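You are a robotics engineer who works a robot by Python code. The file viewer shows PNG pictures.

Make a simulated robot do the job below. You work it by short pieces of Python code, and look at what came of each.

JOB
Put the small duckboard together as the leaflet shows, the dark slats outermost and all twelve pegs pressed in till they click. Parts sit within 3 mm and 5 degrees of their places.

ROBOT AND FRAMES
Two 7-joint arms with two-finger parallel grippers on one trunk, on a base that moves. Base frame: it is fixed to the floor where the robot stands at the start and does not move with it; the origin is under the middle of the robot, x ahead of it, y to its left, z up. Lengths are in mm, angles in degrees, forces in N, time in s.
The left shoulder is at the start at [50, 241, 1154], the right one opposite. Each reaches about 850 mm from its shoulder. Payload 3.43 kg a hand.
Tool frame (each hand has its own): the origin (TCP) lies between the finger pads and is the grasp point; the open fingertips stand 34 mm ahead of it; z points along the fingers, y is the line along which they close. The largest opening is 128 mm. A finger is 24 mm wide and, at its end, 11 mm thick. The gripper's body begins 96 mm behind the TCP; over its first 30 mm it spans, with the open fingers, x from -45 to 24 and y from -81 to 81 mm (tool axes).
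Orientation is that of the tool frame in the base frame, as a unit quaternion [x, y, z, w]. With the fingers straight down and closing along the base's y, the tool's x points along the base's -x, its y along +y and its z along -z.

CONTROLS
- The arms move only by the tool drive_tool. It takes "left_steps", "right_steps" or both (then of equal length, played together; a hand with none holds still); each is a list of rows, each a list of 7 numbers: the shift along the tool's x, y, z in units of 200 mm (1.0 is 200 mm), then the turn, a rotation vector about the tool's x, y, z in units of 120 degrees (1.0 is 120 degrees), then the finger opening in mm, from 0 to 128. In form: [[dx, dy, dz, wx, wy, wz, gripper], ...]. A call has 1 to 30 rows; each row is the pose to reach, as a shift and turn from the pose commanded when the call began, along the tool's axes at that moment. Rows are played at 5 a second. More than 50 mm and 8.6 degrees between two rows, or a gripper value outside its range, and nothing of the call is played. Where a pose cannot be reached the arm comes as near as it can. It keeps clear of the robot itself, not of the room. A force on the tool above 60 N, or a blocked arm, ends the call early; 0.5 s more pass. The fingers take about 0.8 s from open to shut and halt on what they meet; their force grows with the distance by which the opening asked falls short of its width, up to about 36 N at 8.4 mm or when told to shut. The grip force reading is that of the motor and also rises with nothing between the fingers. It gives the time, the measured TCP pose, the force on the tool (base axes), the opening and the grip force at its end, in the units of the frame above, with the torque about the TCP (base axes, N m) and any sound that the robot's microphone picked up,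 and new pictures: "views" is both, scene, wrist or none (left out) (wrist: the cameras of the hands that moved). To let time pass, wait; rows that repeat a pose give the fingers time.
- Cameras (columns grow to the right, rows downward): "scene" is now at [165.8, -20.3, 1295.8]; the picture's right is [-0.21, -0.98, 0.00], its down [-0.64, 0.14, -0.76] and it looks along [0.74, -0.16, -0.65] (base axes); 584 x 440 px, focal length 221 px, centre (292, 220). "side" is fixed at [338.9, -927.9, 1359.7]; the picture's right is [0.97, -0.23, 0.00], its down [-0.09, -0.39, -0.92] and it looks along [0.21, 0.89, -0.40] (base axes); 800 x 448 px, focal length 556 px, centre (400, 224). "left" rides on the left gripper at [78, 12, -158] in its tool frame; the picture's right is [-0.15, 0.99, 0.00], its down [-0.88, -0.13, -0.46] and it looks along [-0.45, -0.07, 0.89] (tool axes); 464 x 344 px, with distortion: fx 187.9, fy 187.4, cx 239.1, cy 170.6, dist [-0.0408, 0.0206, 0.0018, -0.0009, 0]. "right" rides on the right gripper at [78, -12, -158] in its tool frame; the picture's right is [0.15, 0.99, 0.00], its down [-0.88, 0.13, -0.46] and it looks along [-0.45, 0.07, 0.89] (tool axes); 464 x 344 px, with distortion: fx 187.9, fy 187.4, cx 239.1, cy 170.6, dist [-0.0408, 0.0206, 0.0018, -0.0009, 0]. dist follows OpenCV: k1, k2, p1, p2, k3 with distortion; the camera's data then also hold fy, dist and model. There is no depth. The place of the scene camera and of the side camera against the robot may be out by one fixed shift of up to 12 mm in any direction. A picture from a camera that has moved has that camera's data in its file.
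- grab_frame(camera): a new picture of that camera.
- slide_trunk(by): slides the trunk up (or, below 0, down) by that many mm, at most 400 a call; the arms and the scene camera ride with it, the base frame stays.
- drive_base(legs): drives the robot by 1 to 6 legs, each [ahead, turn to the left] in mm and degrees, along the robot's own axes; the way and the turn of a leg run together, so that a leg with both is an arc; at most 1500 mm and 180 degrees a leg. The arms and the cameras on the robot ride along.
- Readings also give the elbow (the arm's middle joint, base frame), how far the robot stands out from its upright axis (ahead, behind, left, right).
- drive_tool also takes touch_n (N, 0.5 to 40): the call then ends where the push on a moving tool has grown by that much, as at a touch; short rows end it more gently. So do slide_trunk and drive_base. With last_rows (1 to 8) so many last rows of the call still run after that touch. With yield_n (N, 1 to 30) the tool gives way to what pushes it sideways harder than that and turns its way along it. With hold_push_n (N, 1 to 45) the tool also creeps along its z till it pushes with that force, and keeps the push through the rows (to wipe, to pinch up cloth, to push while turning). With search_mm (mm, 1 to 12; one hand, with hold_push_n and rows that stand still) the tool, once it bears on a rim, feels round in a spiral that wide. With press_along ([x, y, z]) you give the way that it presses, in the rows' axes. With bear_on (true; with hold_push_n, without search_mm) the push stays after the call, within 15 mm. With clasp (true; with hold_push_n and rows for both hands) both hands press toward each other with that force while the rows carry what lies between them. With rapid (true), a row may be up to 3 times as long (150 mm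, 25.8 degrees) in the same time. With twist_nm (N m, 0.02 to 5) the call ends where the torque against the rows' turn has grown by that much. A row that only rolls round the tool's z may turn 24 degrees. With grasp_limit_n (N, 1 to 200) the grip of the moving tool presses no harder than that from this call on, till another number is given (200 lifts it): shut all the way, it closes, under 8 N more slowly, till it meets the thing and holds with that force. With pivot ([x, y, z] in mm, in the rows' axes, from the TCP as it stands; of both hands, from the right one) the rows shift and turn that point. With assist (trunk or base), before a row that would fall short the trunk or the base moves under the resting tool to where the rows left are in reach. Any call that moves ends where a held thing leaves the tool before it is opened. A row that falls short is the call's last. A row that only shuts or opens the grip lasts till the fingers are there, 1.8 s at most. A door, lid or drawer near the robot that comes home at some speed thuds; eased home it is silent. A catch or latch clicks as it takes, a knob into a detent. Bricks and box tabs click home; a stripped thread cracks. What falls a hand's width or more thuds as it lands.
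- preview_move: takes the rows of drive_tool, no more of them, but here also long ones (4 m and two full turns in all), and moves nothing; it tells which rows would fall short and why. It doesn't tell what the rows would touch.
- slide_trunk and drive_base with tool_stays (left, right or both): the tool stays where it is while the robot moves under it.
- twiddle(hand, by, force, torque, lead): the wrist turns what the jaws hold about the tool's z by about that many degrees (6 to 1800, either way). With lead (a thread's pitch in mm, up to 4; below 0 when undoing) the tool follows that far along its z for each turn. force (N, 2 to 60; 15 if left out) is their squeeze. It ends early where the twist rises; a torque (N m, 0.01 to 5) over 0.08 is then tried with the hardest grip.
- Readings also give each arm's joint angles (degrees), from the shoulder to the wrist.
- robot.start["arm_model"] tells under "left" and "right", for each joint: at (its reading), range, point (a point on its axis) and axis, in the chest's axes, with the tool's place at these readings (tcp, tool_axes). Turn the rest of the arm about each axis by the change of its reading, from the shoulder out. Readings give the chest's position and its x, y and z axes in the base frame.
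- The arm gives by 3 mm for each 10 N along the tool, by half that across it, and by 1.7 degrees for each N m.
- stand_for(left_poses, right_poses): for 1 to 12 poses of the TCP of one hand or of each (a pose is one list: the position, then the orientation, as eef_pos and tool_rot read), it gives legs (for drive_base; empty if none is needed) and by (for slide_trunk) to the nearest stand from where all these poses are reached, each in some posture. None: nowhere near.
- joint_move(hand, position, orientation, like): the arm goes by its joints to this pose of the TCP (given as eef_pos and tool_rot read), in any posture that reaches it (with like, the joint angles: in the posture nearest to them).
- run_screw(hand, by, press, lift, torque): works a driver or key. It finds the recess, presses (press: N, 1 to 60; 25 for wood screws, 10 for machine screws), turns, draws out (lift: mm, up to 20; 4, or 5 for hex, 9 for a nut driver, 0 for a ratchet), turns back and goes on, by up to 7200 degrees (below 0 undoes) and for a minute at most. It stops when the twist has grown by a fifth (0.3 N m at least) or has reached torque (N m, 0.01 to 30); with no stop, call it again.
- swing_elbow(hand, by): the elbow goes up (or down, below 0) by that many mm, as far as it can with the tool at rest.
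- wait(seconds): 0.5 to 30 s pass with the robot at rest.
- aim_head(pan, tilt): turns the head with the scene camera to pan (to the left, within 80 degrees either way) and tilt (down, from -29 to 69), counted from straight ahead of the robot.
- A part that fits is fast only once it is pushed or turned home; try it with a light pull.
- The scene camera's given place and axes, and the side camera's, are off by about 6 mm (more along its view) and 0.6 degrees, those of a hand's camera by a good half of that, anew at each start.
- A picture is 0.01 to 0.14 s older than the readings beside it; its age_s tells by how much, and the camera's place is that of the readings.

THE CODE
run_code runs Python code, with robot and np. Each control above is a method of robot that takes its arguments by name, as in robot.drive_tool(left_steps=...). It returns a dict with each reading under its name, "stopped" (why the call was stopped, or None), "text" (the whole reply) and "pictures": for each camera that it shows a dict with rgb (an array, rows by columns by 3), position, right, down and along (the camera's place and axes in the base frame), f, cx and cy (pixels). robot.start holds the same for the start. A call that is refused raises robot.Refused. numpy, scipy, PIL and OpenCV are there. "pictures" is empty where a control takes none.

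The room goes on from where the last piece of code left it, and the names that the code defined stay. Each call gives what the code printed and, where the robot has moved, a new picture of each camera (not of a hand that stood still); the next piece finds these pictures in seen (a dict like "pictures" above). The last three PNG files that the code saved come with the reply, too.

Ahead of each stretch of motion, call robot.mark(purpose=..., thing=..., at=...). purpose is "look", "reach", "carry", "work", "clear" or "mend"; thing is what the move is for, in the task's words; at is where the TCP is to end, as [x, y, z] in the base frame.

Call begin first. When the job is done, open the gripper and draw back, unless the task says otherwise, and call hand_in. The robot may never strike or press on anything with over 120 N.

Request:
begin()

```text
The code runs in /workdir/runs/start0.
t: 0.0
left_eef_pos: [356.3, 110.7, 1221.1]
left_tool_rot: [0.001, 1.0, -0.001, -0.001]
left_force: [0.7, 0.6, 0.5]
left_ft_torque: [0.02, -0.01, 0.01]
left_width: 128.2
left_grasp_force: 0.0
left_joint angles: [126.0, 27.8, -78.1, 92.7, 126.3, -114.2, 76.4]
left_elbow: [280.8, 369.5, 1323.8]
right_eef_pos: [266.2, -148.3, 1154.9]
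right_tool_rot: [0.0, 1.0, 0.001, 0.0]
right_force: [0.2, 0.2, 1.2]
right_ft_torque: [-0.02, -0.02, 0.01]
right_width: 128.0
right_grasp_force: 0.0
right_joint angles: [-16.6, 142.1, 60.9, 121.4, -32.5, 85.7, -114.4]
right_elbow: [130.3, -417.8, 1396.3]
trunk travel left (down, up): [-325.0, 76.0]
robot x, y, heading: [-3.4, -1.0, -0.0]
stands out: [401.0, 280.0, 434.0, 487.0]
chest position: [0.5, 1.0, 1154.5]
chest axes: [[1.0, 0.0, 0.0], [0.0, 1.0, 0.0], [0.0, 0.0, 1.0]]
head pan, tilt: [-11.9, 40.9]
at 0 s; pictures: scene, right, left, side
```

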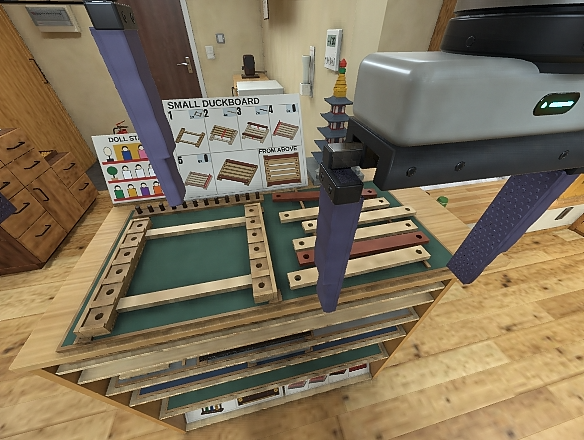

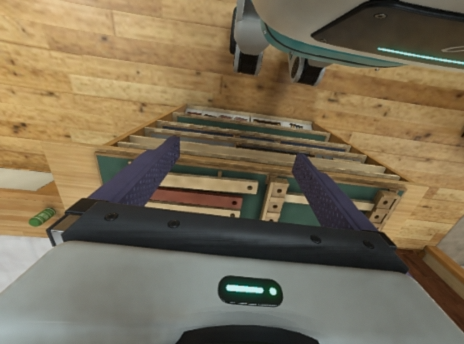

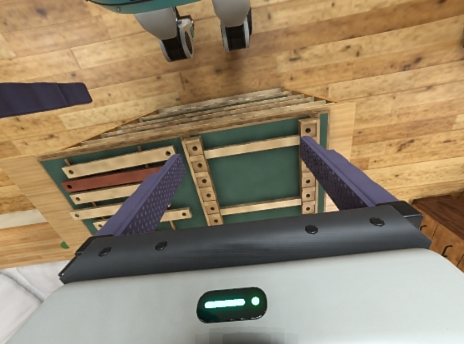

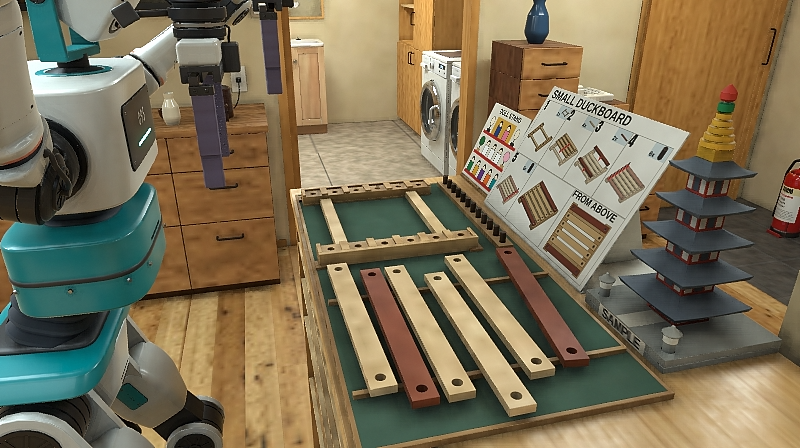

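```python
from PIL import Image
import cv2, os
print(robot.start.keys())
P=robot.start['pictures']
for k,v in P.items():
    print(k,{a:(b if a!='rgb' else b.shape) for a,b in v.items()})
def up(img,box,s,name):
    im=Image.fromarray(img).crop(box)
    im=im.resize((int(im.width*s),int(im.height*s)),Image.LANCZOS); im.save(name)
up(P['scene']['rgb'],(150,85,320,215),7,'a.png')
up(P['side']['rgb'],(450,75,700,300),5,'b.png')
up(P['scene']['rgb'],(50,170,470,370),3.5,'c.png')
print(robot.start['arm_model'])
```

```text
dict_keys(['stopped', 'text', 't', 'left_eef_pos', 'left_tool_rot', 'left_force', 'left_ft_torque', 'left_width', 'left_grasp_force', 'left_joint angles', 'left_elbow', 'right_eef_pos', 'right_tool_rot', 'right_force', 'right_ft_torque', 'right_width', 'right_grasp_force', 'right_joint angles', 'right_elbow', 'trunk travel left (down, up)', 'robot x, y, heading', 'stands out', 'chest position', 'chest axes', 'head pan, tilt', 'pictures', 'arm_model'])
scene {'position': array([ 165.8,  -20.3, 1295.8]), 'right': array([-0.207 , -0.9783,  0.    ]), 'down': array([-0.6403,  0.1355, -0.756 ]), 'along': array([ 0.7397, -0.1565, -0.6545]), 'f': 220.8, 'cx': 292.0, 'cy': 220.0, 'age_s': 0.045, 'rgb': (440, 584, 3)}
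right {'position': array([ 187.8, -159.2, 1311.9]), 'right': array([-0.1478,  0.989 ,  0.    ]), 'down': array([0.8811, 0.1317, 0.4542]), 'along': array([ 0.4493,  0.0671, -0.8909]), 'f': 187.9, 'cx': 239.1, 'cy': 170.6, 'fy': 187.4, 'dist': array([-0.0408,  0.0206,  0.0018, -0.0009,  0.    ]), 'model': 'radial', 'age_s': 0.042, 'rgb': (344, 464, 3)}
left {'position': array([ 277.3,  123.6, 1378.9]), 'right': array([ 1.466e-01,  9.892e-01, -7.000e-04]), 'down': array([ 0.8802, -0.13  ,  0.4564]), 'along': array([ 0.4514, -0.0676, -0.8898]), 'f': 187.9, 'cx': 239.1, 'cy': 170.6, 'fy': 187.4, 'dist': array([-0.0408,  0.0206,  0.0018, -0.0009,  0.    ]), 'model': 'radial', 'age_s': 0.04, 'rgb': (344, 464, 3)}
side {'position': array([ 338.9, -927.9, 1359.7]), 'right': array([ 0.9722, -0.2342,  0.    ]), 'down': array([-0.0937, -0.3889, -0.9165]), 'along': array([ 0.2146,  0.891 , -0.4   ]), 'f': 556.5, 'cx': 400.0, 'cy': 224.0, 'age_s': 0.077, 'rgb': (448, 800, 3)}
{'left': {'at': [125.96, 27.83, -78.06, 92.69, 126.27, -114.21, 76.36], 'range': [[-66.0, 170.0], [-23.0, 147.0], [-147.0, 147.0], [2.0, 144.0], [-164.0, 164.0], [-115.0, 115.0], [-172.0, 172.0]], 'point': [[50.0, 176.7, 0.0], [50.0, 241.1, 0.0], [116.6, 284.6, 48.3], [276.9, 368.5, 169.7], [312.0, 292.0, 219.9], [355.7, 111.2, 303.7], [355.7, 111.2, 248.7]], 'axis': [[0.0, -1.0, 0.0], [-0.5872, 0.0, 0.8095], [-0.7159, -0.4668, -0.5193], [0.6526, -0.1829, -0.7353], [-0.2143, 0.8862, -0.4107], [-0.972, -0.2349, 0.0003], [0.0002, 0.0007, 1.0]], 'slides': [False, False, False, False, False, False, False], 'tcp': [355.7, 111.0, 67.7], 'tool_axes': [[-1.0, 0.001, 0.0002], [0.001, 1.0, -0.0007], [-0.0002, -0.0007, -1.0]]}, 'right': {'at': [-16.65, 142.14, 60.86, 121.37, -32.54, 85.73, -114.39], 'range': [[-66.0, 170.0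], [-23.0, 147.0], [-147.0, 147.0], [2.0, 144.0], [-164.0, 164.0], [-115.0, 115.0], [-172.0, 172.0]], 'point': [[50.0, -176.8, 0.0], [50.0, -241.2, 0.0], [71.0, -298.2, 70.3], [132.5, -417.6, 242.0], [182.4, -333.7, 251.6], [266.3, -148.4, 236.5], [266.3, -148.4, 181.5]], 'axis': [[0.0, -1.0, 0.0], [-0.9581, 0.0, 0.2865], [0.2262, -0.6138, 0.7564], [-0.7512, 0.3844, 0.5366], [0.4117, 0.9083, -0.0744], [-0.9108, 0.4128, 0.0002], [-0.0001, 0.0002, -1.0]], 'slides': [False, False, False, False, False, False, False], 'tcp': [266.3, -148.4, 0.5], 'tool_axes': [[-1.0, -0.0001, 0.0001], [-0.0001, 1.0, 0.0002], [-0.0001, 0.0002, -1.0]]}}
at 0 s; pictures: a.png, b.png, c.png
```

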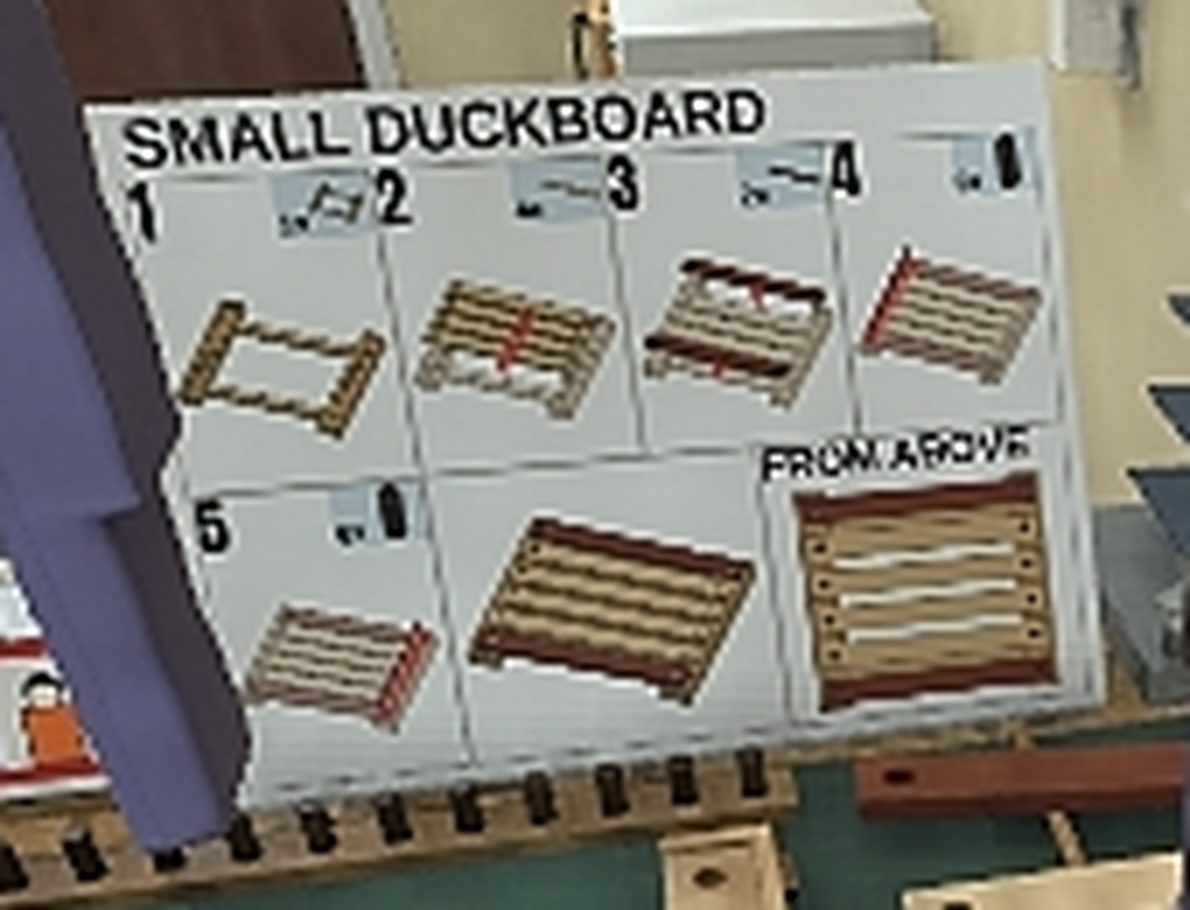

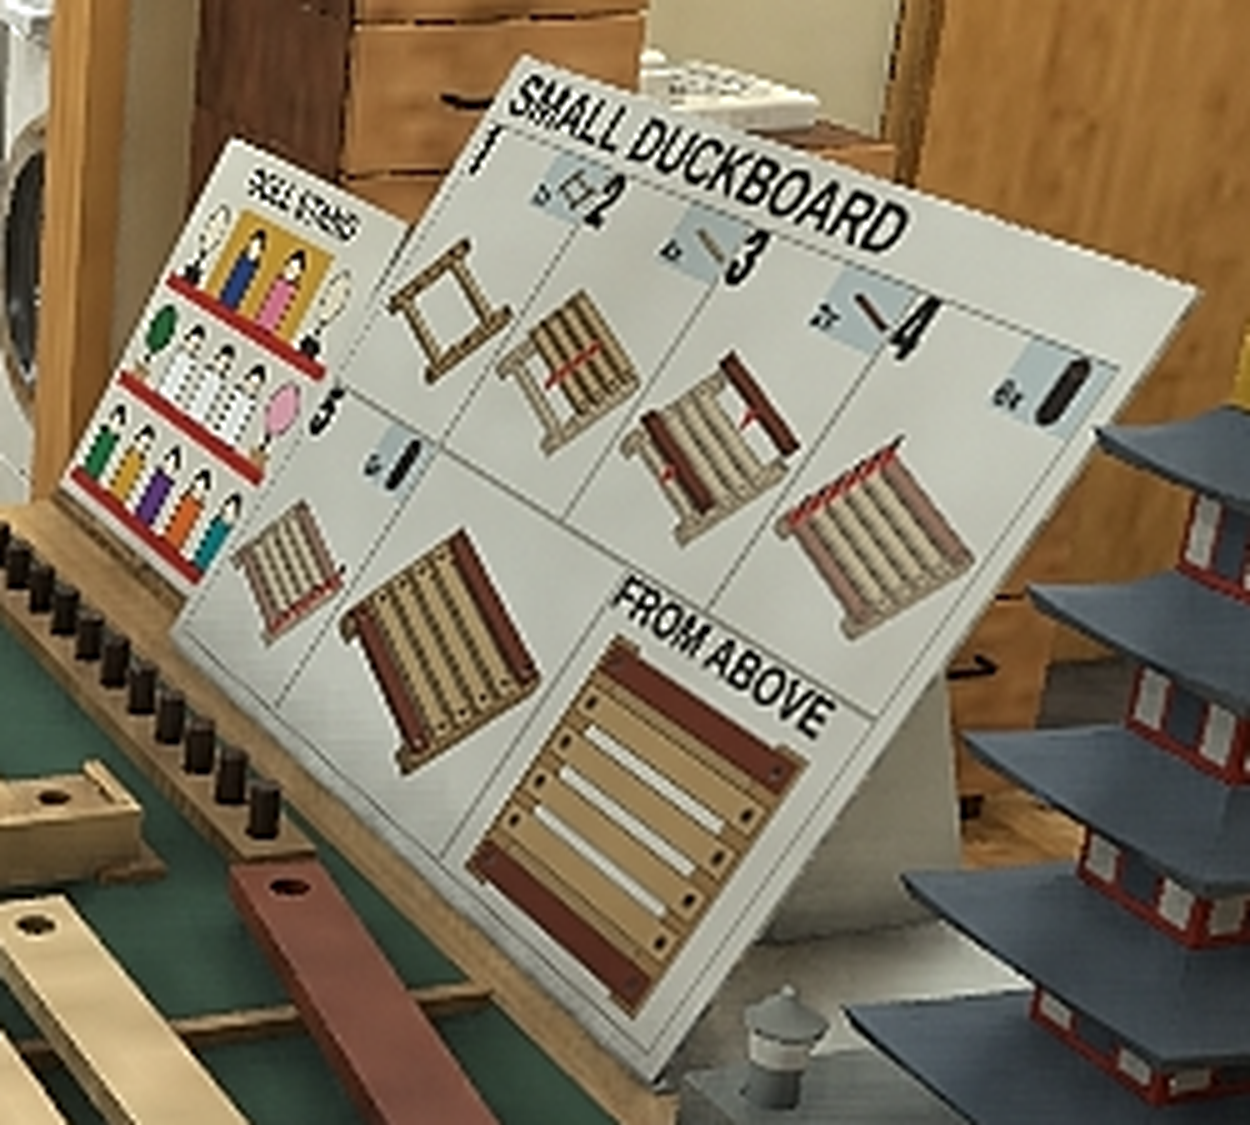

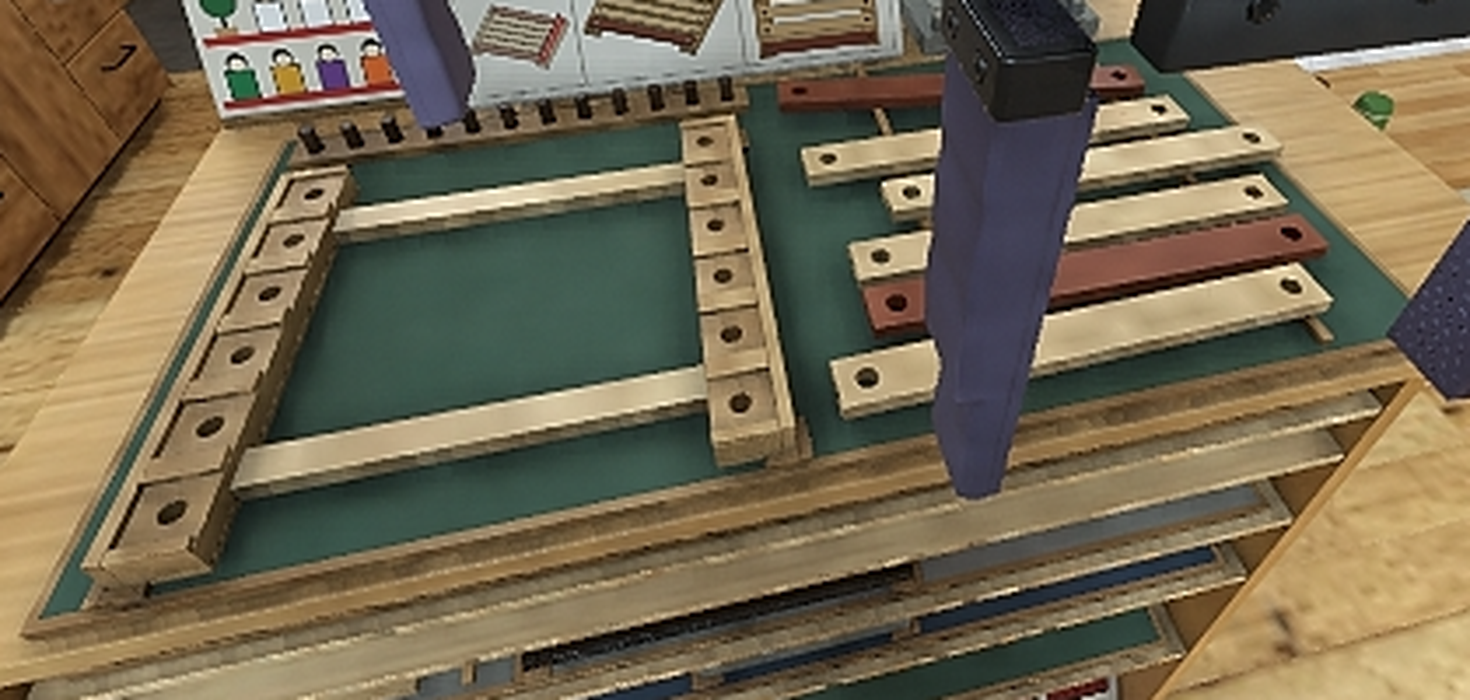

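```python
up(P['side']['rgb'],(290,165,530,295),6,'a.png')
up(P['side']['rgb'],(310,235,690,448),4,'b.png')
up(P['left']['rgb'],(30,90,350,250),4.5,'c.png')
```

```text
at 0 s; pictures: a.png, b.png, c.png
```

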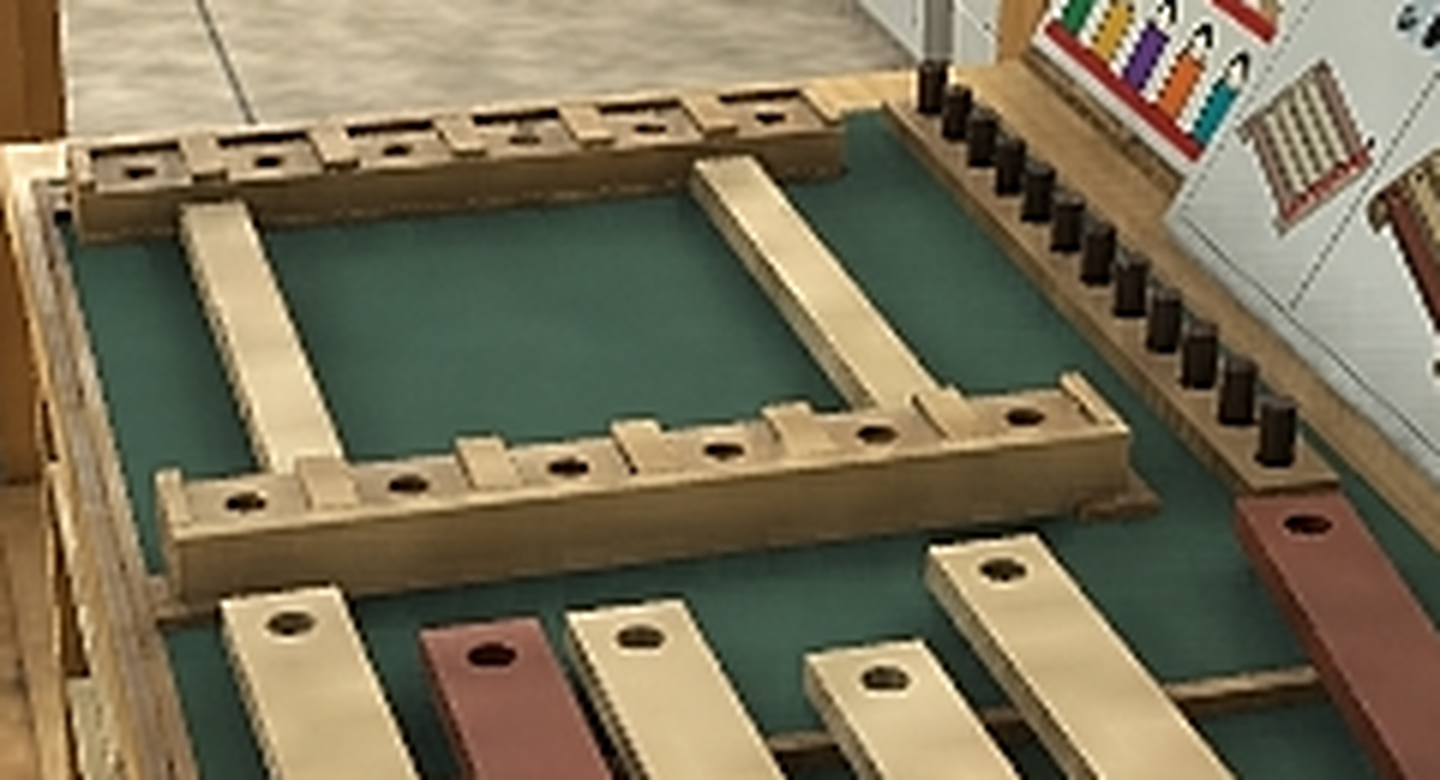

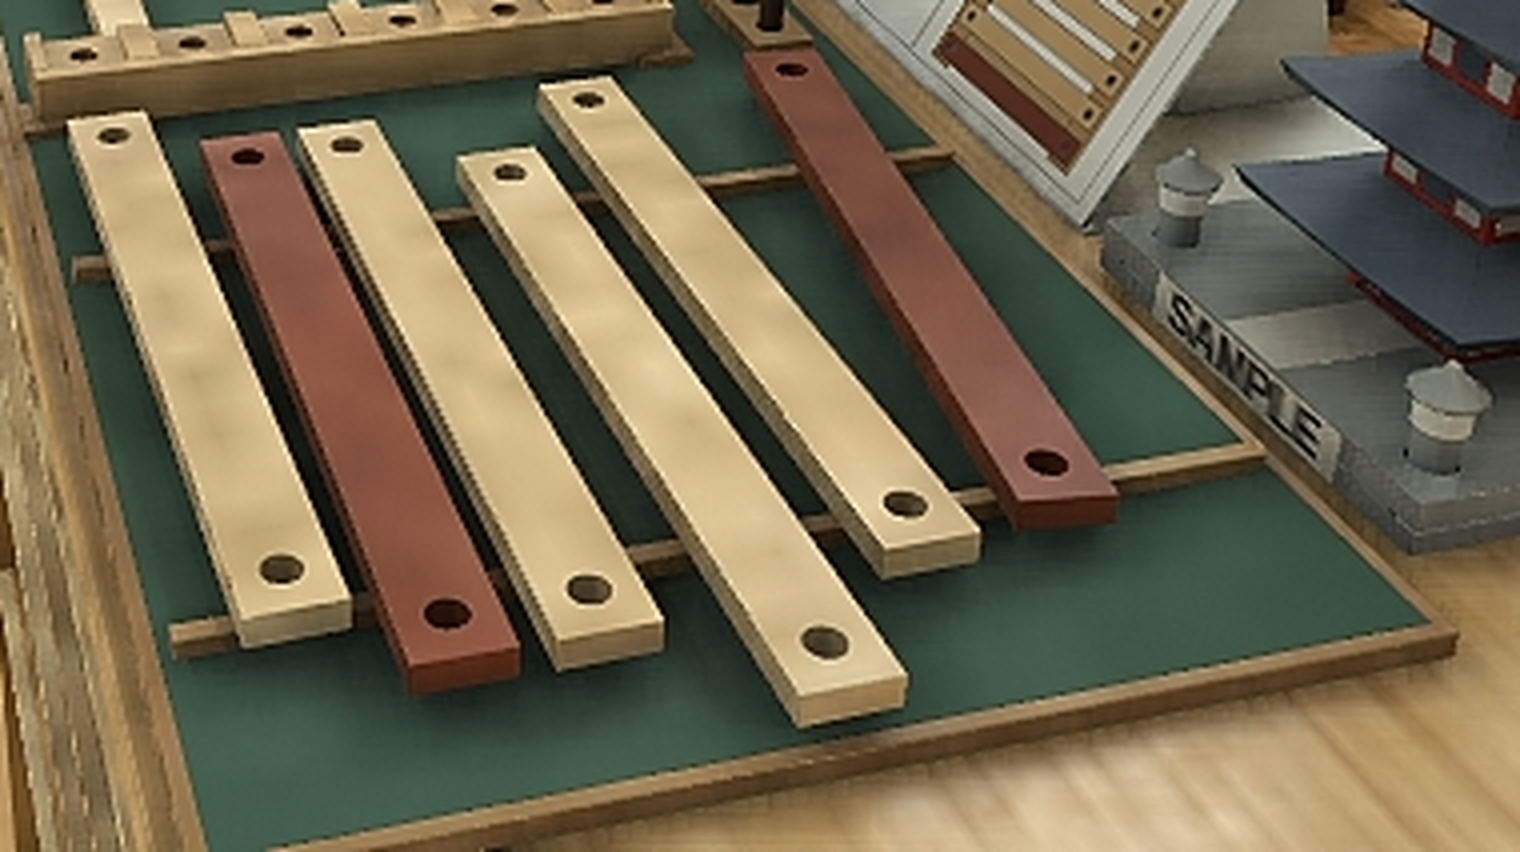

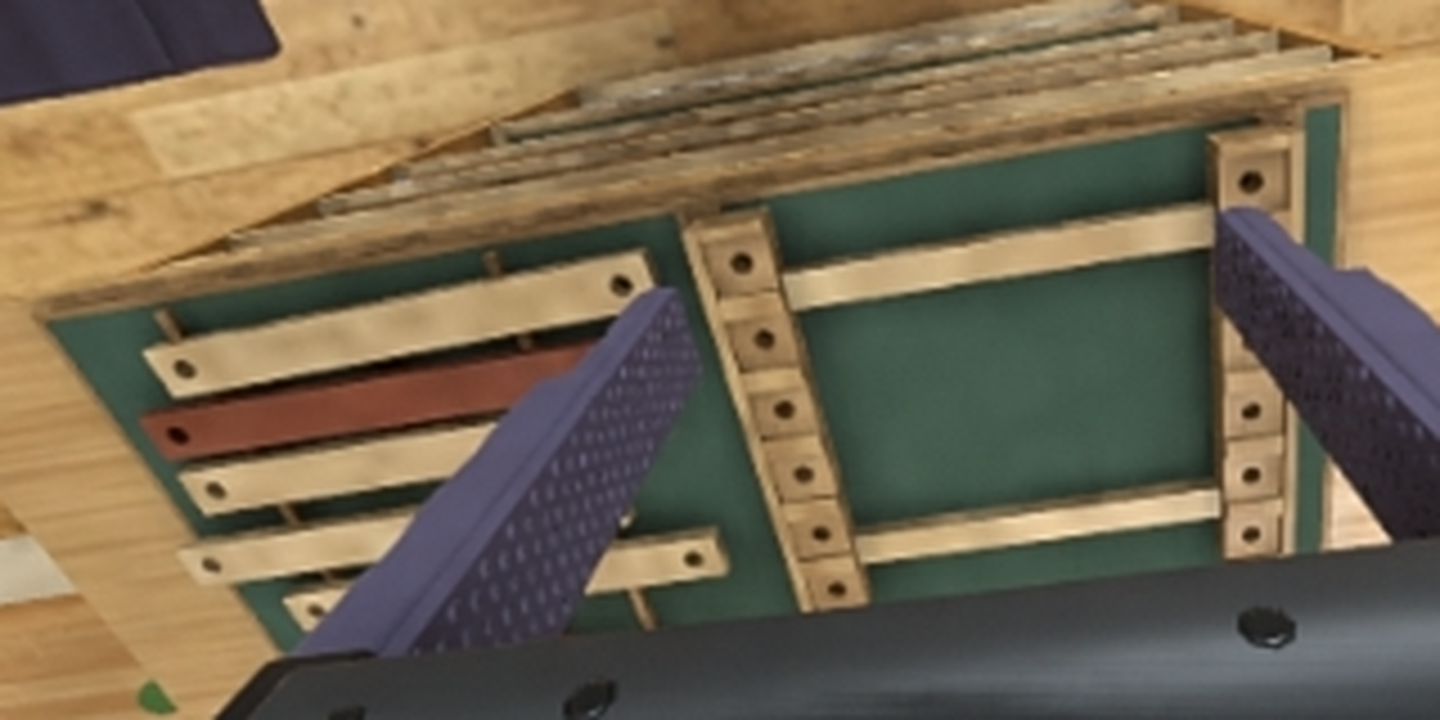

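```python
from scipy.spatial.transform import Rotation as Rot
from scipy.optimize import least_squares
np.set_printoptions(precision=2,suppress=True,linewidth=150)
def camR(c): 
    R=np.array([c['right'],c['down'],c['along']],float)
    u,_,vt=np.linalg.svd(R); return u@vt
def proj(c,X):
    X=np.atleast_2d(np.array(X,float)); p=(X-c['position'])@camR(c).T
    x=p[:,0]/p[:,2]; y=p[:,1]/p[:,2]
    if 'dist' in c:
        k1,k2,p1,p2,k3=c['dist']; r2=x*x+y*y; f=1+k1*r2+k2*r2**2+k3*r2**3
        x,y=x*f+2*p1*x*y+p2*(r2+2*x*x), y*f+p1*(r2+2*y*y)+2*p2*x*y
    return np.stack([c['f']*x+c['cx'],c.get('fy',c['f'])*y+c['cy']],1)
def ray(c,uv):
    uv=np.atleast_2d(np.array(uv,float))
    x=(uv[:,0]-c['cx'])/c['f']; y=(uv[:,1]-c['cy'])/c.get('fy',c['f'])
    if 'dist' in c:
        k1,k2,p1,p2,k3=c['dist']; x0,y0=x.copy(),y.copy()
        for _ in range(20):
            r2=x*x+y*y; f=1+k1*r2+k2*r2**2+k3*r2**3
            x,y=(x0-2*p1*x*y-p2*(r2+2*x*x))/f,(y0-p1*(r2+2*y*y)-2*p2*x*y)/f
    d=np.stack([x,y,np.ones_like(x)],1)@camR(c)
    return d/np.linalg.norm(d,axis=1,keepdims=True)
def onz(c,uv,z):
    d=ray(c,uv); t=(z-c['position'][2])/d[:,2]; return c['position']+d*t[:,None]
def tri(obs):
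    A=np.zeros((3,3));b=np.zeros(3)
    for c,uv in obs:
        d=ray(c,uv)[0]; M=np.eye(3)-np.outer(d,d); A+=M; b+=M@c['position']
    X=np.linalg.solve(A,b); return X,[np.round(proj(c,X)[0]-uv,1) for c,uv in obs]
# pixel convention: continuous coordinates, pixel centre at i+0.5
def blob(img,uv,r=4,frac=0.5):
    g=img.astype(float).sum(2)/3
    u,v=uv
    for it in range(2):
        x0,y0=int(round(u-r)),int(round(v-r)); w=g[y0:y0+2*r,x0:x0+2*r]
        bg=np.percentile(w,70); lo=w.min(); m=np.clip((bg-(bg-lo)*0.25-w),0,(bg-lo)*0.4)
        yy,xx=np.mgrid[:w.shape[0],:w.shape[1]]
        u=x0+(m*xx).sum()/m.sum()+.5; v=y0+(m*yy).sum()/m.sum()+.5
    return np.array([u,v])
sc=lambda x,y:(50+x/3.5,170+y/3.5)
sa=lambda x,y:(290+x/6,165+y/6)
sb=lambda x,y:(310+x/4,235+y/4)
lc=lambda x,y:(30+x/4.5,90+y/4.5)
O={}
def add(n,cam,uv,r=4): O.setdefault(n,{})[cam]=blob(P[cam]['rgb'],uv,r) if r else np.array(uv)
for i,p in enumerate([(740,402),(731,334),(722,276),(715,225),(710,180),(705,142)]): add(f'R{i}','scene',sc(*p))
for i,p in enumerate([(172,512),(210,427),(242,355),(269,294),(294,241),(314,194)]): add(f'L{i}','scene',sc(*p))
for i,p in enumerate([(245,502),(408,484),(568,467),(724,450),(876,433),(1024,417)]): add(f'R{i}','side',sa(*p),0)
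for i,p in enumerate([(140,173),(268,161),(396,150),(523,139),(648,128),(769,117)]): add(f'L{i}','side',sa(*p),0)
for i,p in enumerate([(741,263),(763,339),(784,409),(803,474),(820,534),(837,589)]): add(f'R{i}','left',lc(*p),3)
for i,p in [(0,(1250,181)),(3,(1250,411)),(4,(1250,475)),(5,(1250,534))]: add(f'L{i}','left',lc(*p),3)
for i,p in enumerate([(114,135),(247,156),(346,145),(510,172),(589,99),(792,69)]): add(f'SL{i}','side',sb(*p),0)
for i,p in enumerate([(282,569),(447,613),(589,589),(825,642),(903,504),(1046,462)]): add(f'SR{i}','side',sb(*p),0)
for i,p in enumerate([(866,377),(897,302),(880,256),(911,192),(828,159),(799,91)]): add(f'SL{i}','scene',sc(*p))
for i,p in enumerate([(1291,286),(1291,233),(1254,191),(1251,138),(1158,109),(1119,75)]): add(f'SR{i}','scene',sc(*p),3)
for i,p in enumerate([(184,369),(177,435),(215,490),(211,565),(315,610)]): add(f'SR{i}','left',lc(*p),3)
add('SL0','left',lc(621,285),3); add('SL4','left',lc(693,558),3)
for n,o in O.items():
    X,r=tri([(P[c],uv) for c,uv in o.items()]); print(n,X,list(o),r)
up(P['right']['rgb'],(80,120,420,250),4.5,'a.png')
```

```text
R0 [427.54 -14.33 911.77] ['scene', 'side', 'left'] [array([ 0.6, -3.7]), array([-1.1,  1.1]), array([ 0.8, -1.7])]
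R1 [477.91 -13.41 911.3 ] ['scene', 'side', 'left'] [array([ 0.3, -3.5]), array([-0.9,  1.3]), array([ 0.6, -1.7])]
R2 [528.22 -12.9  911.01] ['scene', 'side', 'left'] [array([ 0.4, -3.4]), array([-0.9,  1.4]), array([ 0.8, -1.8])]
R3 [578.82 -11.72 910.63] ['scene', 'side', 'left'] [array([ 0.2, -3.2]), array([-0.7,  1.4]), array([ 0.6, -1.8])]
R4 [629.43 -10.33 911.33] ['scene', 'side', 'left'] [array([ 0.5, -2.4]), array([-0.5,  1. ]), array([ 0.7, -1.4])]
R5 [679.57  -9.88 911.41] ['scene', 'side', 'left'] [array([ 0.3, -2.4]), array([-0.2,  0.9]), array([ 0.6, -1.7])]
L0 [423.46 278.66 910.92] ['scene', 'side', 'left'] [array([-0. , -3.6]), array([-0.9,  1.4]), array([ 0.2, -1.1])]
L1 [471.43 279.5  910.76] ['scene', 'side'] [array([-0.7, -2.4]), array([-1.4,  1.6])]
L2 [521.55 280.79 910.23] ['scene', 'side'] [array([-0.7, -2.2]), array([-1.3,  1.7])]
L3 [573.98 281.15 910.91] ['scene', 'side', 'left'] [array([-0.4, -3.2]), array([-0.4,  1.4]), array([ 0.1, -1.6])]
L4 [624.39 282.14 910.52] ['scene', 'side', 'left'] [array([-0.6, -3. ]), array([-0.5,  1.5]), array([-0. , -1.4])]
L5 [674.62 283.22 911.63] ['scene', 'side', 'left'] [array([-0.2, -2.4]), array([-0.3,  1.1]), array([ 0.1, -1.3])]
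SL0 [431.11 -89.72 909.27] ['side', 'scene', 'left'] [array([-1.2,  1.2]), array([ 0.4, -3.8]), array([ 0.9, -1.8])]
SL1 [ 481.53 -118.48  906.59] ['side', 'scene'] [array([-2.1,  2. ]), array([-0.7, -2. ])]
SL2 [ 524.4  -118.3   906.07] ['side', 'scene'] [array([-2. ,  2.1]), array([-0.7, -1.9])]
SL3 [ 584.79 -157.34  905.62] ['side', 'scene'] [array([-2.1,  2.5]), array([-0.6, -1.9])]
SL4 [ 639.8  -104.76  909.06] ['side', 'scene', 'left'] [array([-0.5,  1.1]), array([ 0.5, -2.7]), array([ 0.9, -1.7])]
SL5 [736.33 -94.35 900.77] ['side', 'scene'] [array([-2.8,  4.3]), array([-0.8, -2.9])]
SR0 [ 443.53 -382.64  908.53] ['side', 'scene', 'left'] [array([-1.5,  1.6]), array([ 0.2, -3.7]), array([ 1.5, -2. ])]
SR1 [ 488.11 -414.34  908.52] ['side', 'scene', 'left'] [array([-1.2,  1.7]), array([ 0.1, -3.6]), array([ 1.3, -2.2])]
SR2 [ 533.5  -413.9   908.35] ['side', 'scene', 'left'] [array([-1. ,  1.7]), array([ 0.1, -3.3]), array([ 1.2, -2.2])]
SR3 [ 593.93 -452.62  908.04] ['side', 'scene', 'left'] [array([-0.8,  1.8]), array([ 0.1, -3.1]), array([ 1.2, -2.1])]
SR4 [ 648.84 -397.01  908.  ] ['side', 'scene', 'left'] [array([1. , 0.9]), array([-0.7, -3.3]), array([ 0.3, -3.2])]
SR5 [ 701.05 -387.37  905.33] ['side', 'scene'] [array([-2.2,  2.9]), array([-0.4, -1.4])]
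at 0 s; pictures: a.png
```

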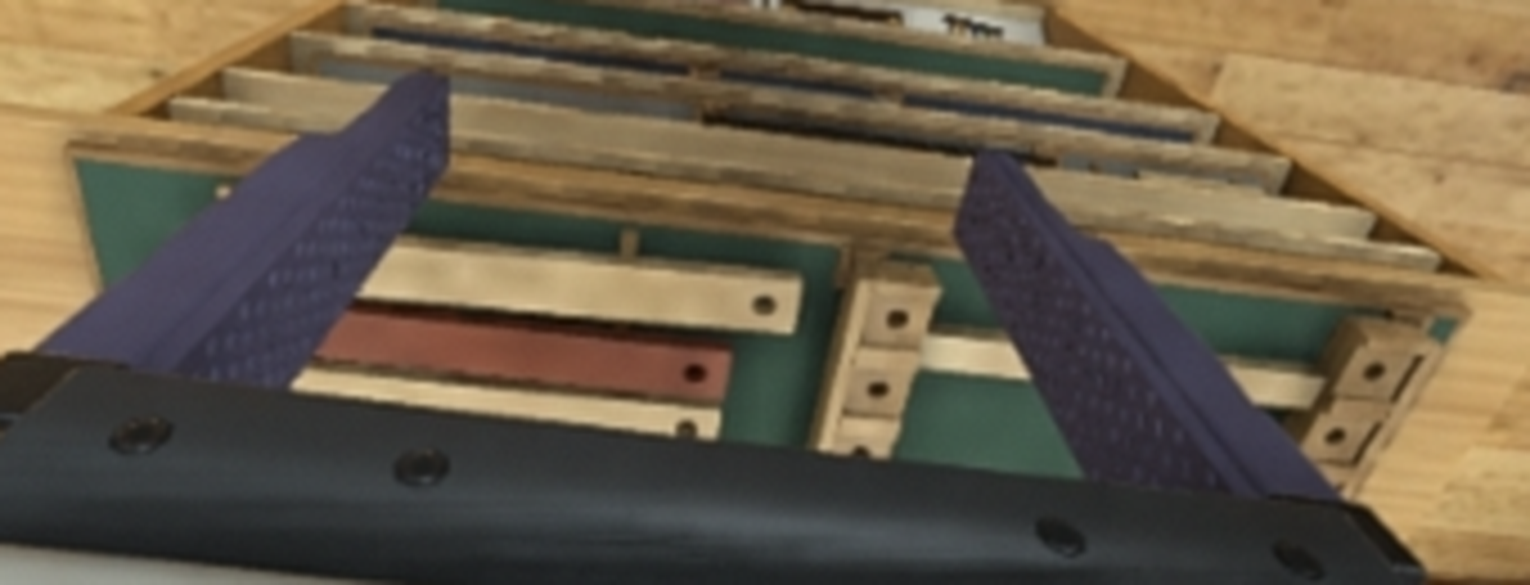

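```python
rc=lambda x,y:(80+x/4.5,120+y/4.5)
for n,p in [('R0',(897,318)),('R1',(877,389)),('L0',(1374,371)),('L1',(1334,436)),('SL0',(764,304)),('SL1',(694,373))]: add(n,'right',rc(*p),3)
def adj(c,d):
    c2=dict(c); R=Rot.from_rotvec(np.radians(d[3:])).as_matrix()
    c2['position']=c['position']+d[:3]
    for k in('right','down','along'): c2[k]=R@c[k]
    return c2
cams=['scene','side','left','right']
sig={'scene':[8,8,8,.45,.45,.45],'side':[8,8,8,.45,.45,.45],'left':[2,2,2,.25,.25,.25],'right':[2,2,2,.25,.25,.25]}
def model(p):
    x0,y0,zf,th,pitch,D,zs=p[:7]; pts={}
    a=np.array([np.cos(th),np.sin(th),0]); b=np.array([-np.sin(th),np.cos(th),0])
    for i in range(6):
        c=np.array([x0,y0,zf])+a*pitch*(i-2.5)
        pts[f'L{i}']=c+b*D/2; pts[f'R{i}']=c-b*D/2
        sx,sy,st=p[7+3*i:10+3*i]; bb=np.array([-np.sin(st),np.cos(st),0]); c=np.array([sx,sy,zs])
        pts[f'SL{i}']=c+bb*D/2; pts[f'SR{i}']=c-bb*D/2
    return pts
def res(p):
    pts=model(p); r=[]
    C={c:adj(P[c],p[25+6*i:31+6*i]) for i,c in enumerate(cams)}
    for n,o in O.items():
        for c,uv in o.items(): r+=list((proj(C[c],pts[n])[0]-uv)/0.25)
    for i,c in enumerate(cams): r+=list(p[25+6*i:31+6*i]/sig[c])
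    return np.array(r)
p0=np.r_[550,135,911,0.02,50,293,908,np.array([[437,-236,0],[485,-266,0],[529,-266,0],[589,-305,0],[644,-250,0],[718,-240,0]]).ravel(),np.zeros(24)]
s=least_squares(res,p0,loss='soft_l1'); p=s.x
cov=np.linalg.inv(s.jac.T@s.jac); sd=np.sqrt(np.diag(cov))
print(p[:7],np.degrees(p[3]),sd[:7]); print(p[7:25].reshape(6,3)*[1,1,57.3]); print(p[25:].reshape(4,6)); print(np.std(s.fun),np.abs(s.fun).max())
C0={c:adj(P[c],p[25+6*i:31+6*i]) for i,c in enumerate(cams)}
pts0=model(p); pfit0=p.copy()
zs=p[6]
print('slat corners',onz(C0['side'],[sb(240,622),sb(351,598),sb(410,667),sb(520,641),sb(556,643),sb(663,618),sb(796,698),sb(906,672),sb(67,118),sb(146,112)],zs))
for dz in (8,10,12): print(dz,(proj(C0['side'],onz(C0['side'],[sb(906,672)],zs)[0]-[0,0,dz])[0]-[310,235])*4)
# pegs
for a,b in [((1278,403),(726,82)),((932,66),(307,132))]:
    print('peg top',tri([(C0['side'],sa(*a)),(C0['scene'],sc(*b))]))
print('tray corner',tri([(C0['scene'],sc(25,632)),(C0['left'],lc(1349,88)),(C0['right'],rc(1470,312))]))
print('tray corner',tri([(C0['left'],lc(35,312)),(C0['right'],rc(68,145))]))
print('wheel',onz(C0['left'],[(178,60),(236,50)],60),onz(C0['right'],[(247,74),(310,84)],60))
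```

```text
[552.81 131.97 913.76   0.02  50.18 292.72 911.65] 1.0062200559250236 [3.04 2.16 3.99 0.   0.37 2.1  4.01]
[[ 439.54 -238.57    2.41]
 [ 487.65 -270.04    0.97]
 [ 531.54 -269.48    1.51]
 [ 591.92 -308.03    1.53]
 [ 644.75 -253.03    1.3 ]
 [ 722.2  -244.96   -7.05]]
[[ 6.17 -5.56  9.35 -0.01  0.01  0.27]
 [-0.71 -1.74  3.78 -0.22 -0.13  0.01]
 [ 0.49  0.01 -1.78  0.02  0.11 -0.14]
 [-0.79  0.39  0.79  0.3   0.03  0.12]]
1.269341570274395 11.74594381886891
slat corners [[ 428.66 -405.8   911.65]
 [ 463.54 -402.97  911.65]
 [ 473.34 -436.34  911.65]
 [ 507.91 -433.13  911.65]
 [ 518.03 -436.42  911.65]
 [ 552.8  -433.38  911.65]
 [ 577.88 -474.26  911.65]
 [ 613.47 -471.7   911.65]
 [ 415.79  -72.15  911.65]
 [ 449.82  -74.43  911.65]]
8 [903.22 693.46]
10 [902.53 698.79]
12 [901.84 704.11]
peg top (array([755.97, -36.32, 919.84]), [array([-0.5,  0.9]), array([-0.2, -0.6])])
peg top (array([750.22, 304.15, 920.63]), [array([-0.2,  0.5]), array([-0.2, -0.4])])
tray corner (array([387.31, 337.27, 891.24]), [array([-0.4,  0.8]), array([-0.3,  0.8]), array([ 0.4, -0.1])])
tray corner (array([ 399.65, -475.77,  892.93]), [array([ 0., -0.]), array([-0.,  0.])])
wheel [[ 131.91 -233.28   60.  ]
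 [ 133.96  125.93   60.  ]] [[ 167.25 -107.12   60.  ]
 [ 161.29  284.48   60.  ]]
at 0 s; pictures: none, as the robot has not moved
```

```python
print(tri([(C0['left'],(178,55)),(C0['right'],(247,70))]), tri([(C0['left'],(236,45)),(C0['right'],(310,80))]))
def Rdown(yaw,lean=0):
    # yaw: turn about base z from the standard (tool x = -x base); 
    R0=np.array([[-1,0,0],[0,1,0],[0,0,-1.]]).T
    return Rot.from_euler('y',-lean,degrees=True).as_matrix()@Rot.from_euler('z',yaw,degrees=True).as_matrix()@R0
def pose7(p,R): return [float(x) for x in p]+[float(x) for x in Rot.from_matrix(R).as_quat()]
RA=Rdown(-90)
rp=[pose7([440,-238,936],RA),pose7([722,-245,936],RA),pose7([592,-308,936],RA),pose7([678,134,938],RA),pose7([427,130,938],RA)]
lp=[pose7([750,304,940],Rdown(0)),pose7([753,150,940],Rdown(0)),pose7([425,277,960],Rdown(0)),pose7([676,282,960],Rdown(0))]
print(robot.stand_for(right_poses=rp)['text'])
print(robot.stand_for(left_poses=lp)['text'])
print(robot.stand_for(left_poses=lp,right_poses=rp)['text'])
print(robot.stand_for(left_poses=lp+[pose7([756,-36,940],Rdown(0)),pose7([430,-15,960],Rdown(0))],right_poses=rp)['text'])
up(P['side']['rgb'],(0,150,400,448),3,'a.png')
up(P['left']['rgb'],(100,0,340,120),5,'b.png')
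up(P['right']['rgb'],(180,0,464,140),5,'c.png')
```

```text
(array([ 157.16, -124.91,  441.39]), [array([-0. ,  0.4]), array([ 0.2, -0.3])]) (array([159.31, 128.88, 483.54]), [array([ 0.1, -1.1]), array([-0.5,  0.9])])
legs: [[0.0, 45.0], [106.1, 0.0], [0.0, -15.0]]
by: 0.0
legs: [[75.0, 0.0], [0.0, -60.0]]
by: 0.0
legs: None
by: None
legs: None
by: None
at 0 s; pictures: scene, side, a.png, b.png, c.png
```

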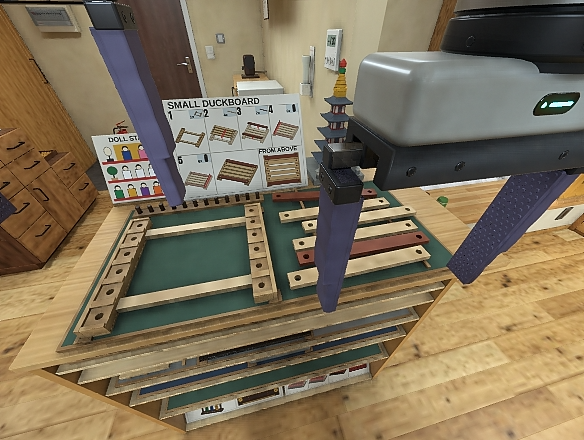

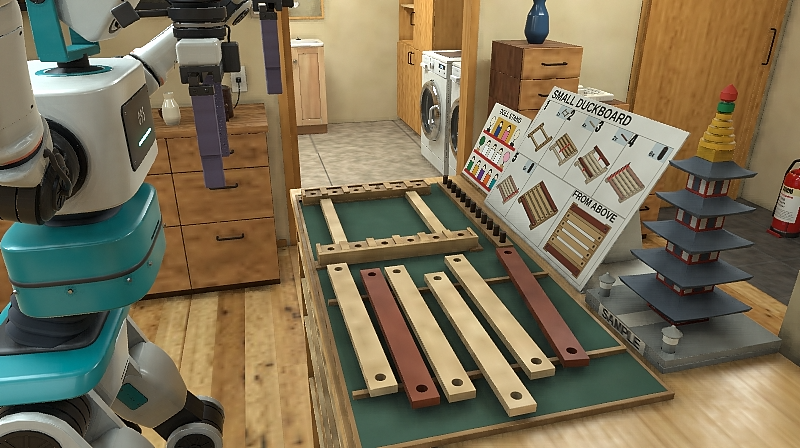

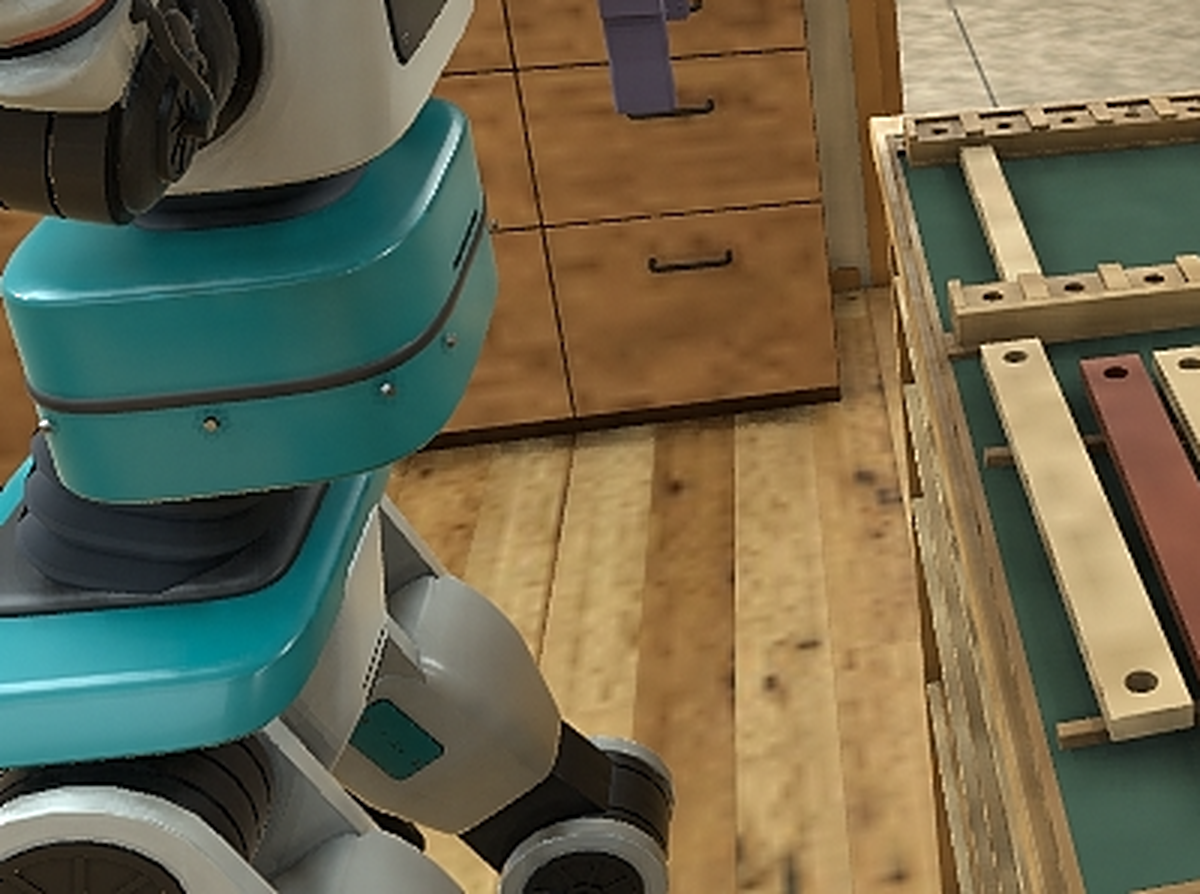

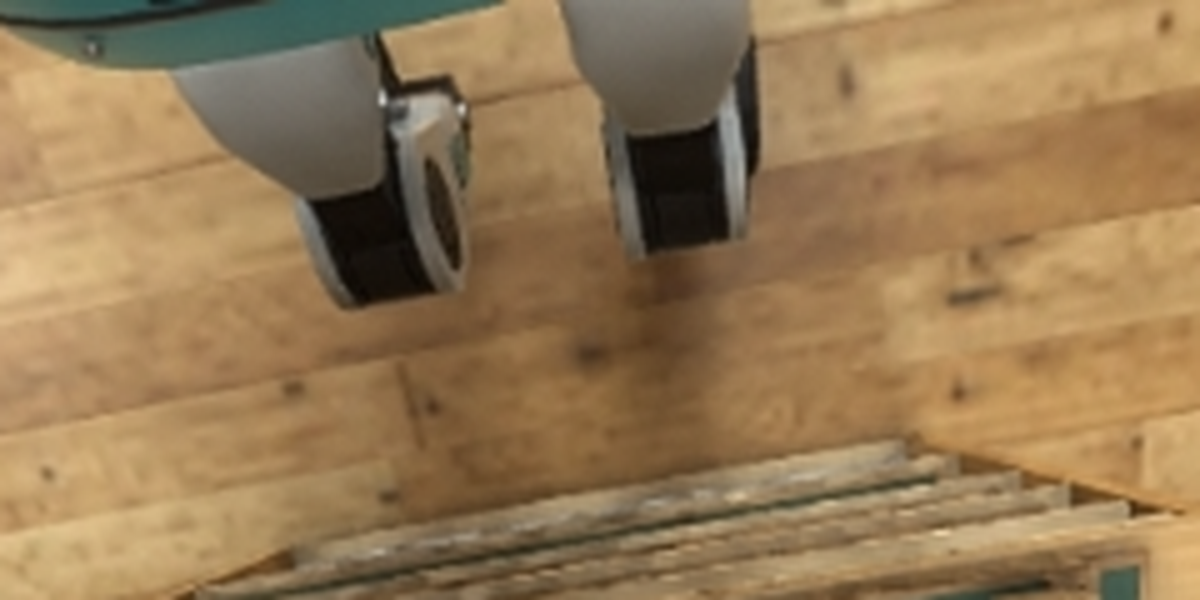

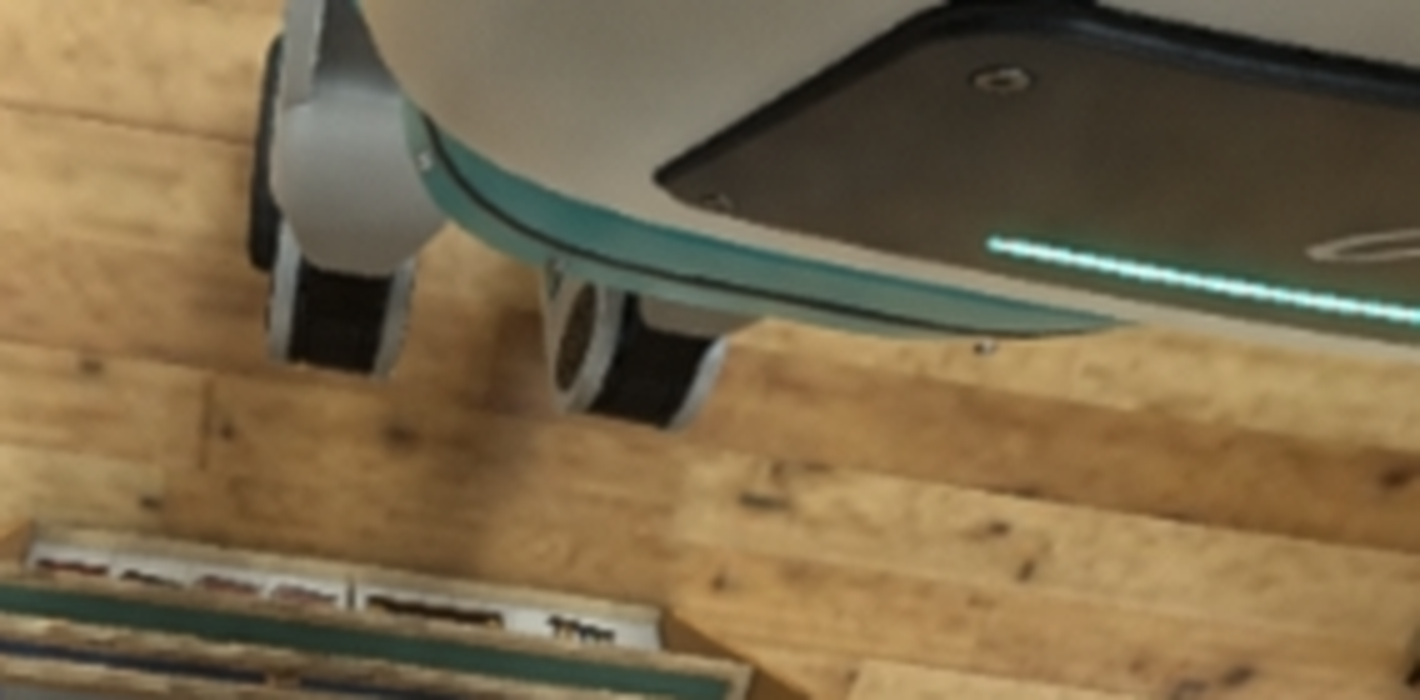

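```python
S=dict(robot.start)
def upd(r):
    global S
    for k,v in r.items():
        if k!='pictures': S[k]=v
    return r
def cur(h): return np.array(S[h+'_eef_pos'],float),Rot.from_quat(S[h+'_tool_rot']).as_matrix()
def row(p0,R0,p,R,g):
    return list(R0.T@(np.array(p)-p0)/200)+list(np.degrees(Rot.from_matrix(R0.T@R).as_rotvec())/120)+[float(g)]
def prev(h,poses,stand=(0,0,0)):
    p0,R0=cur(h); Rz=Rot.from_euler('z',-stand[2],degrees=True).as_matrix()
    rows=[row(p0,R0,Rz@(np.array(p,float)-[stand[0],stand[1],0]),Rz@R,60) for p,R in poses]
    return robot.preview_move(**{h+'_steps':rows})
r=prev('right',[([592,-308,1000],RA),([592,-308,936],RA),([578,134,1000],RA),([678,134,938],RA),([427,130,938],RA),([722,-245,936],RA),([440,-238,936],RA)],(160,60,0)); print(r)
print(onz(C0['left'],[(172,61),(238,50)],450))
print('cabinet bottom', onz(C0['left'],[(100+900/5,440/5),(100+300/5,555/5)],0), onz(C0['left'],[(100+900/5,440/5),(100+300/5,555/5)],100))
print(tri([(C0['left'],(100+905/5,440/5)),(C0['right'],(180+660/5,610/5))]))
print('top edge', onz(C0['left'],[lc(1400,60),lc(60,278)],885))
```

```text
{'stopped': None, 'text': 'right hand would fall short: row 3, 4, 5, 6 (row 3: joint 1, 2 at its end (1 is at the shoulder); short by 198.0 mm and 0.0 degrees; another posture of the arm reaches the last pose; with assist the robot looks for a place from which the rows are in reach)', 'right hand would fall short': 'row 3, 4, 5, 6 (row 3: joint 1, 2 at its end (1 is at the shoulder); short by 198.0 mm and 0.0 degrees; another posture of the arm reaches the last pose; with assist the robot looks for a place from which the rows are in reach)', 'pictures': {}}
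[[ 174.7  -154.37  450.  ]
 [ 177.8   133.59  450.  ]]
cabinet bottom [[ 390.33  386.13    0.  ]
 [ 414.1  -469.02    0.  ]] [[ 382.15  367.07  100.  ]
 [ 404.2  -425.99  100.  ]]
(array([390.74, 389.73,  14.88]), [array([-0. ,  0.1]), array([ 0.1, -0.1])])
top edge [[ 375.35  368.48  885.  ]
 [ 382.57 -455.42  885.  ]]
at 0 s; pictures: scene, side
```

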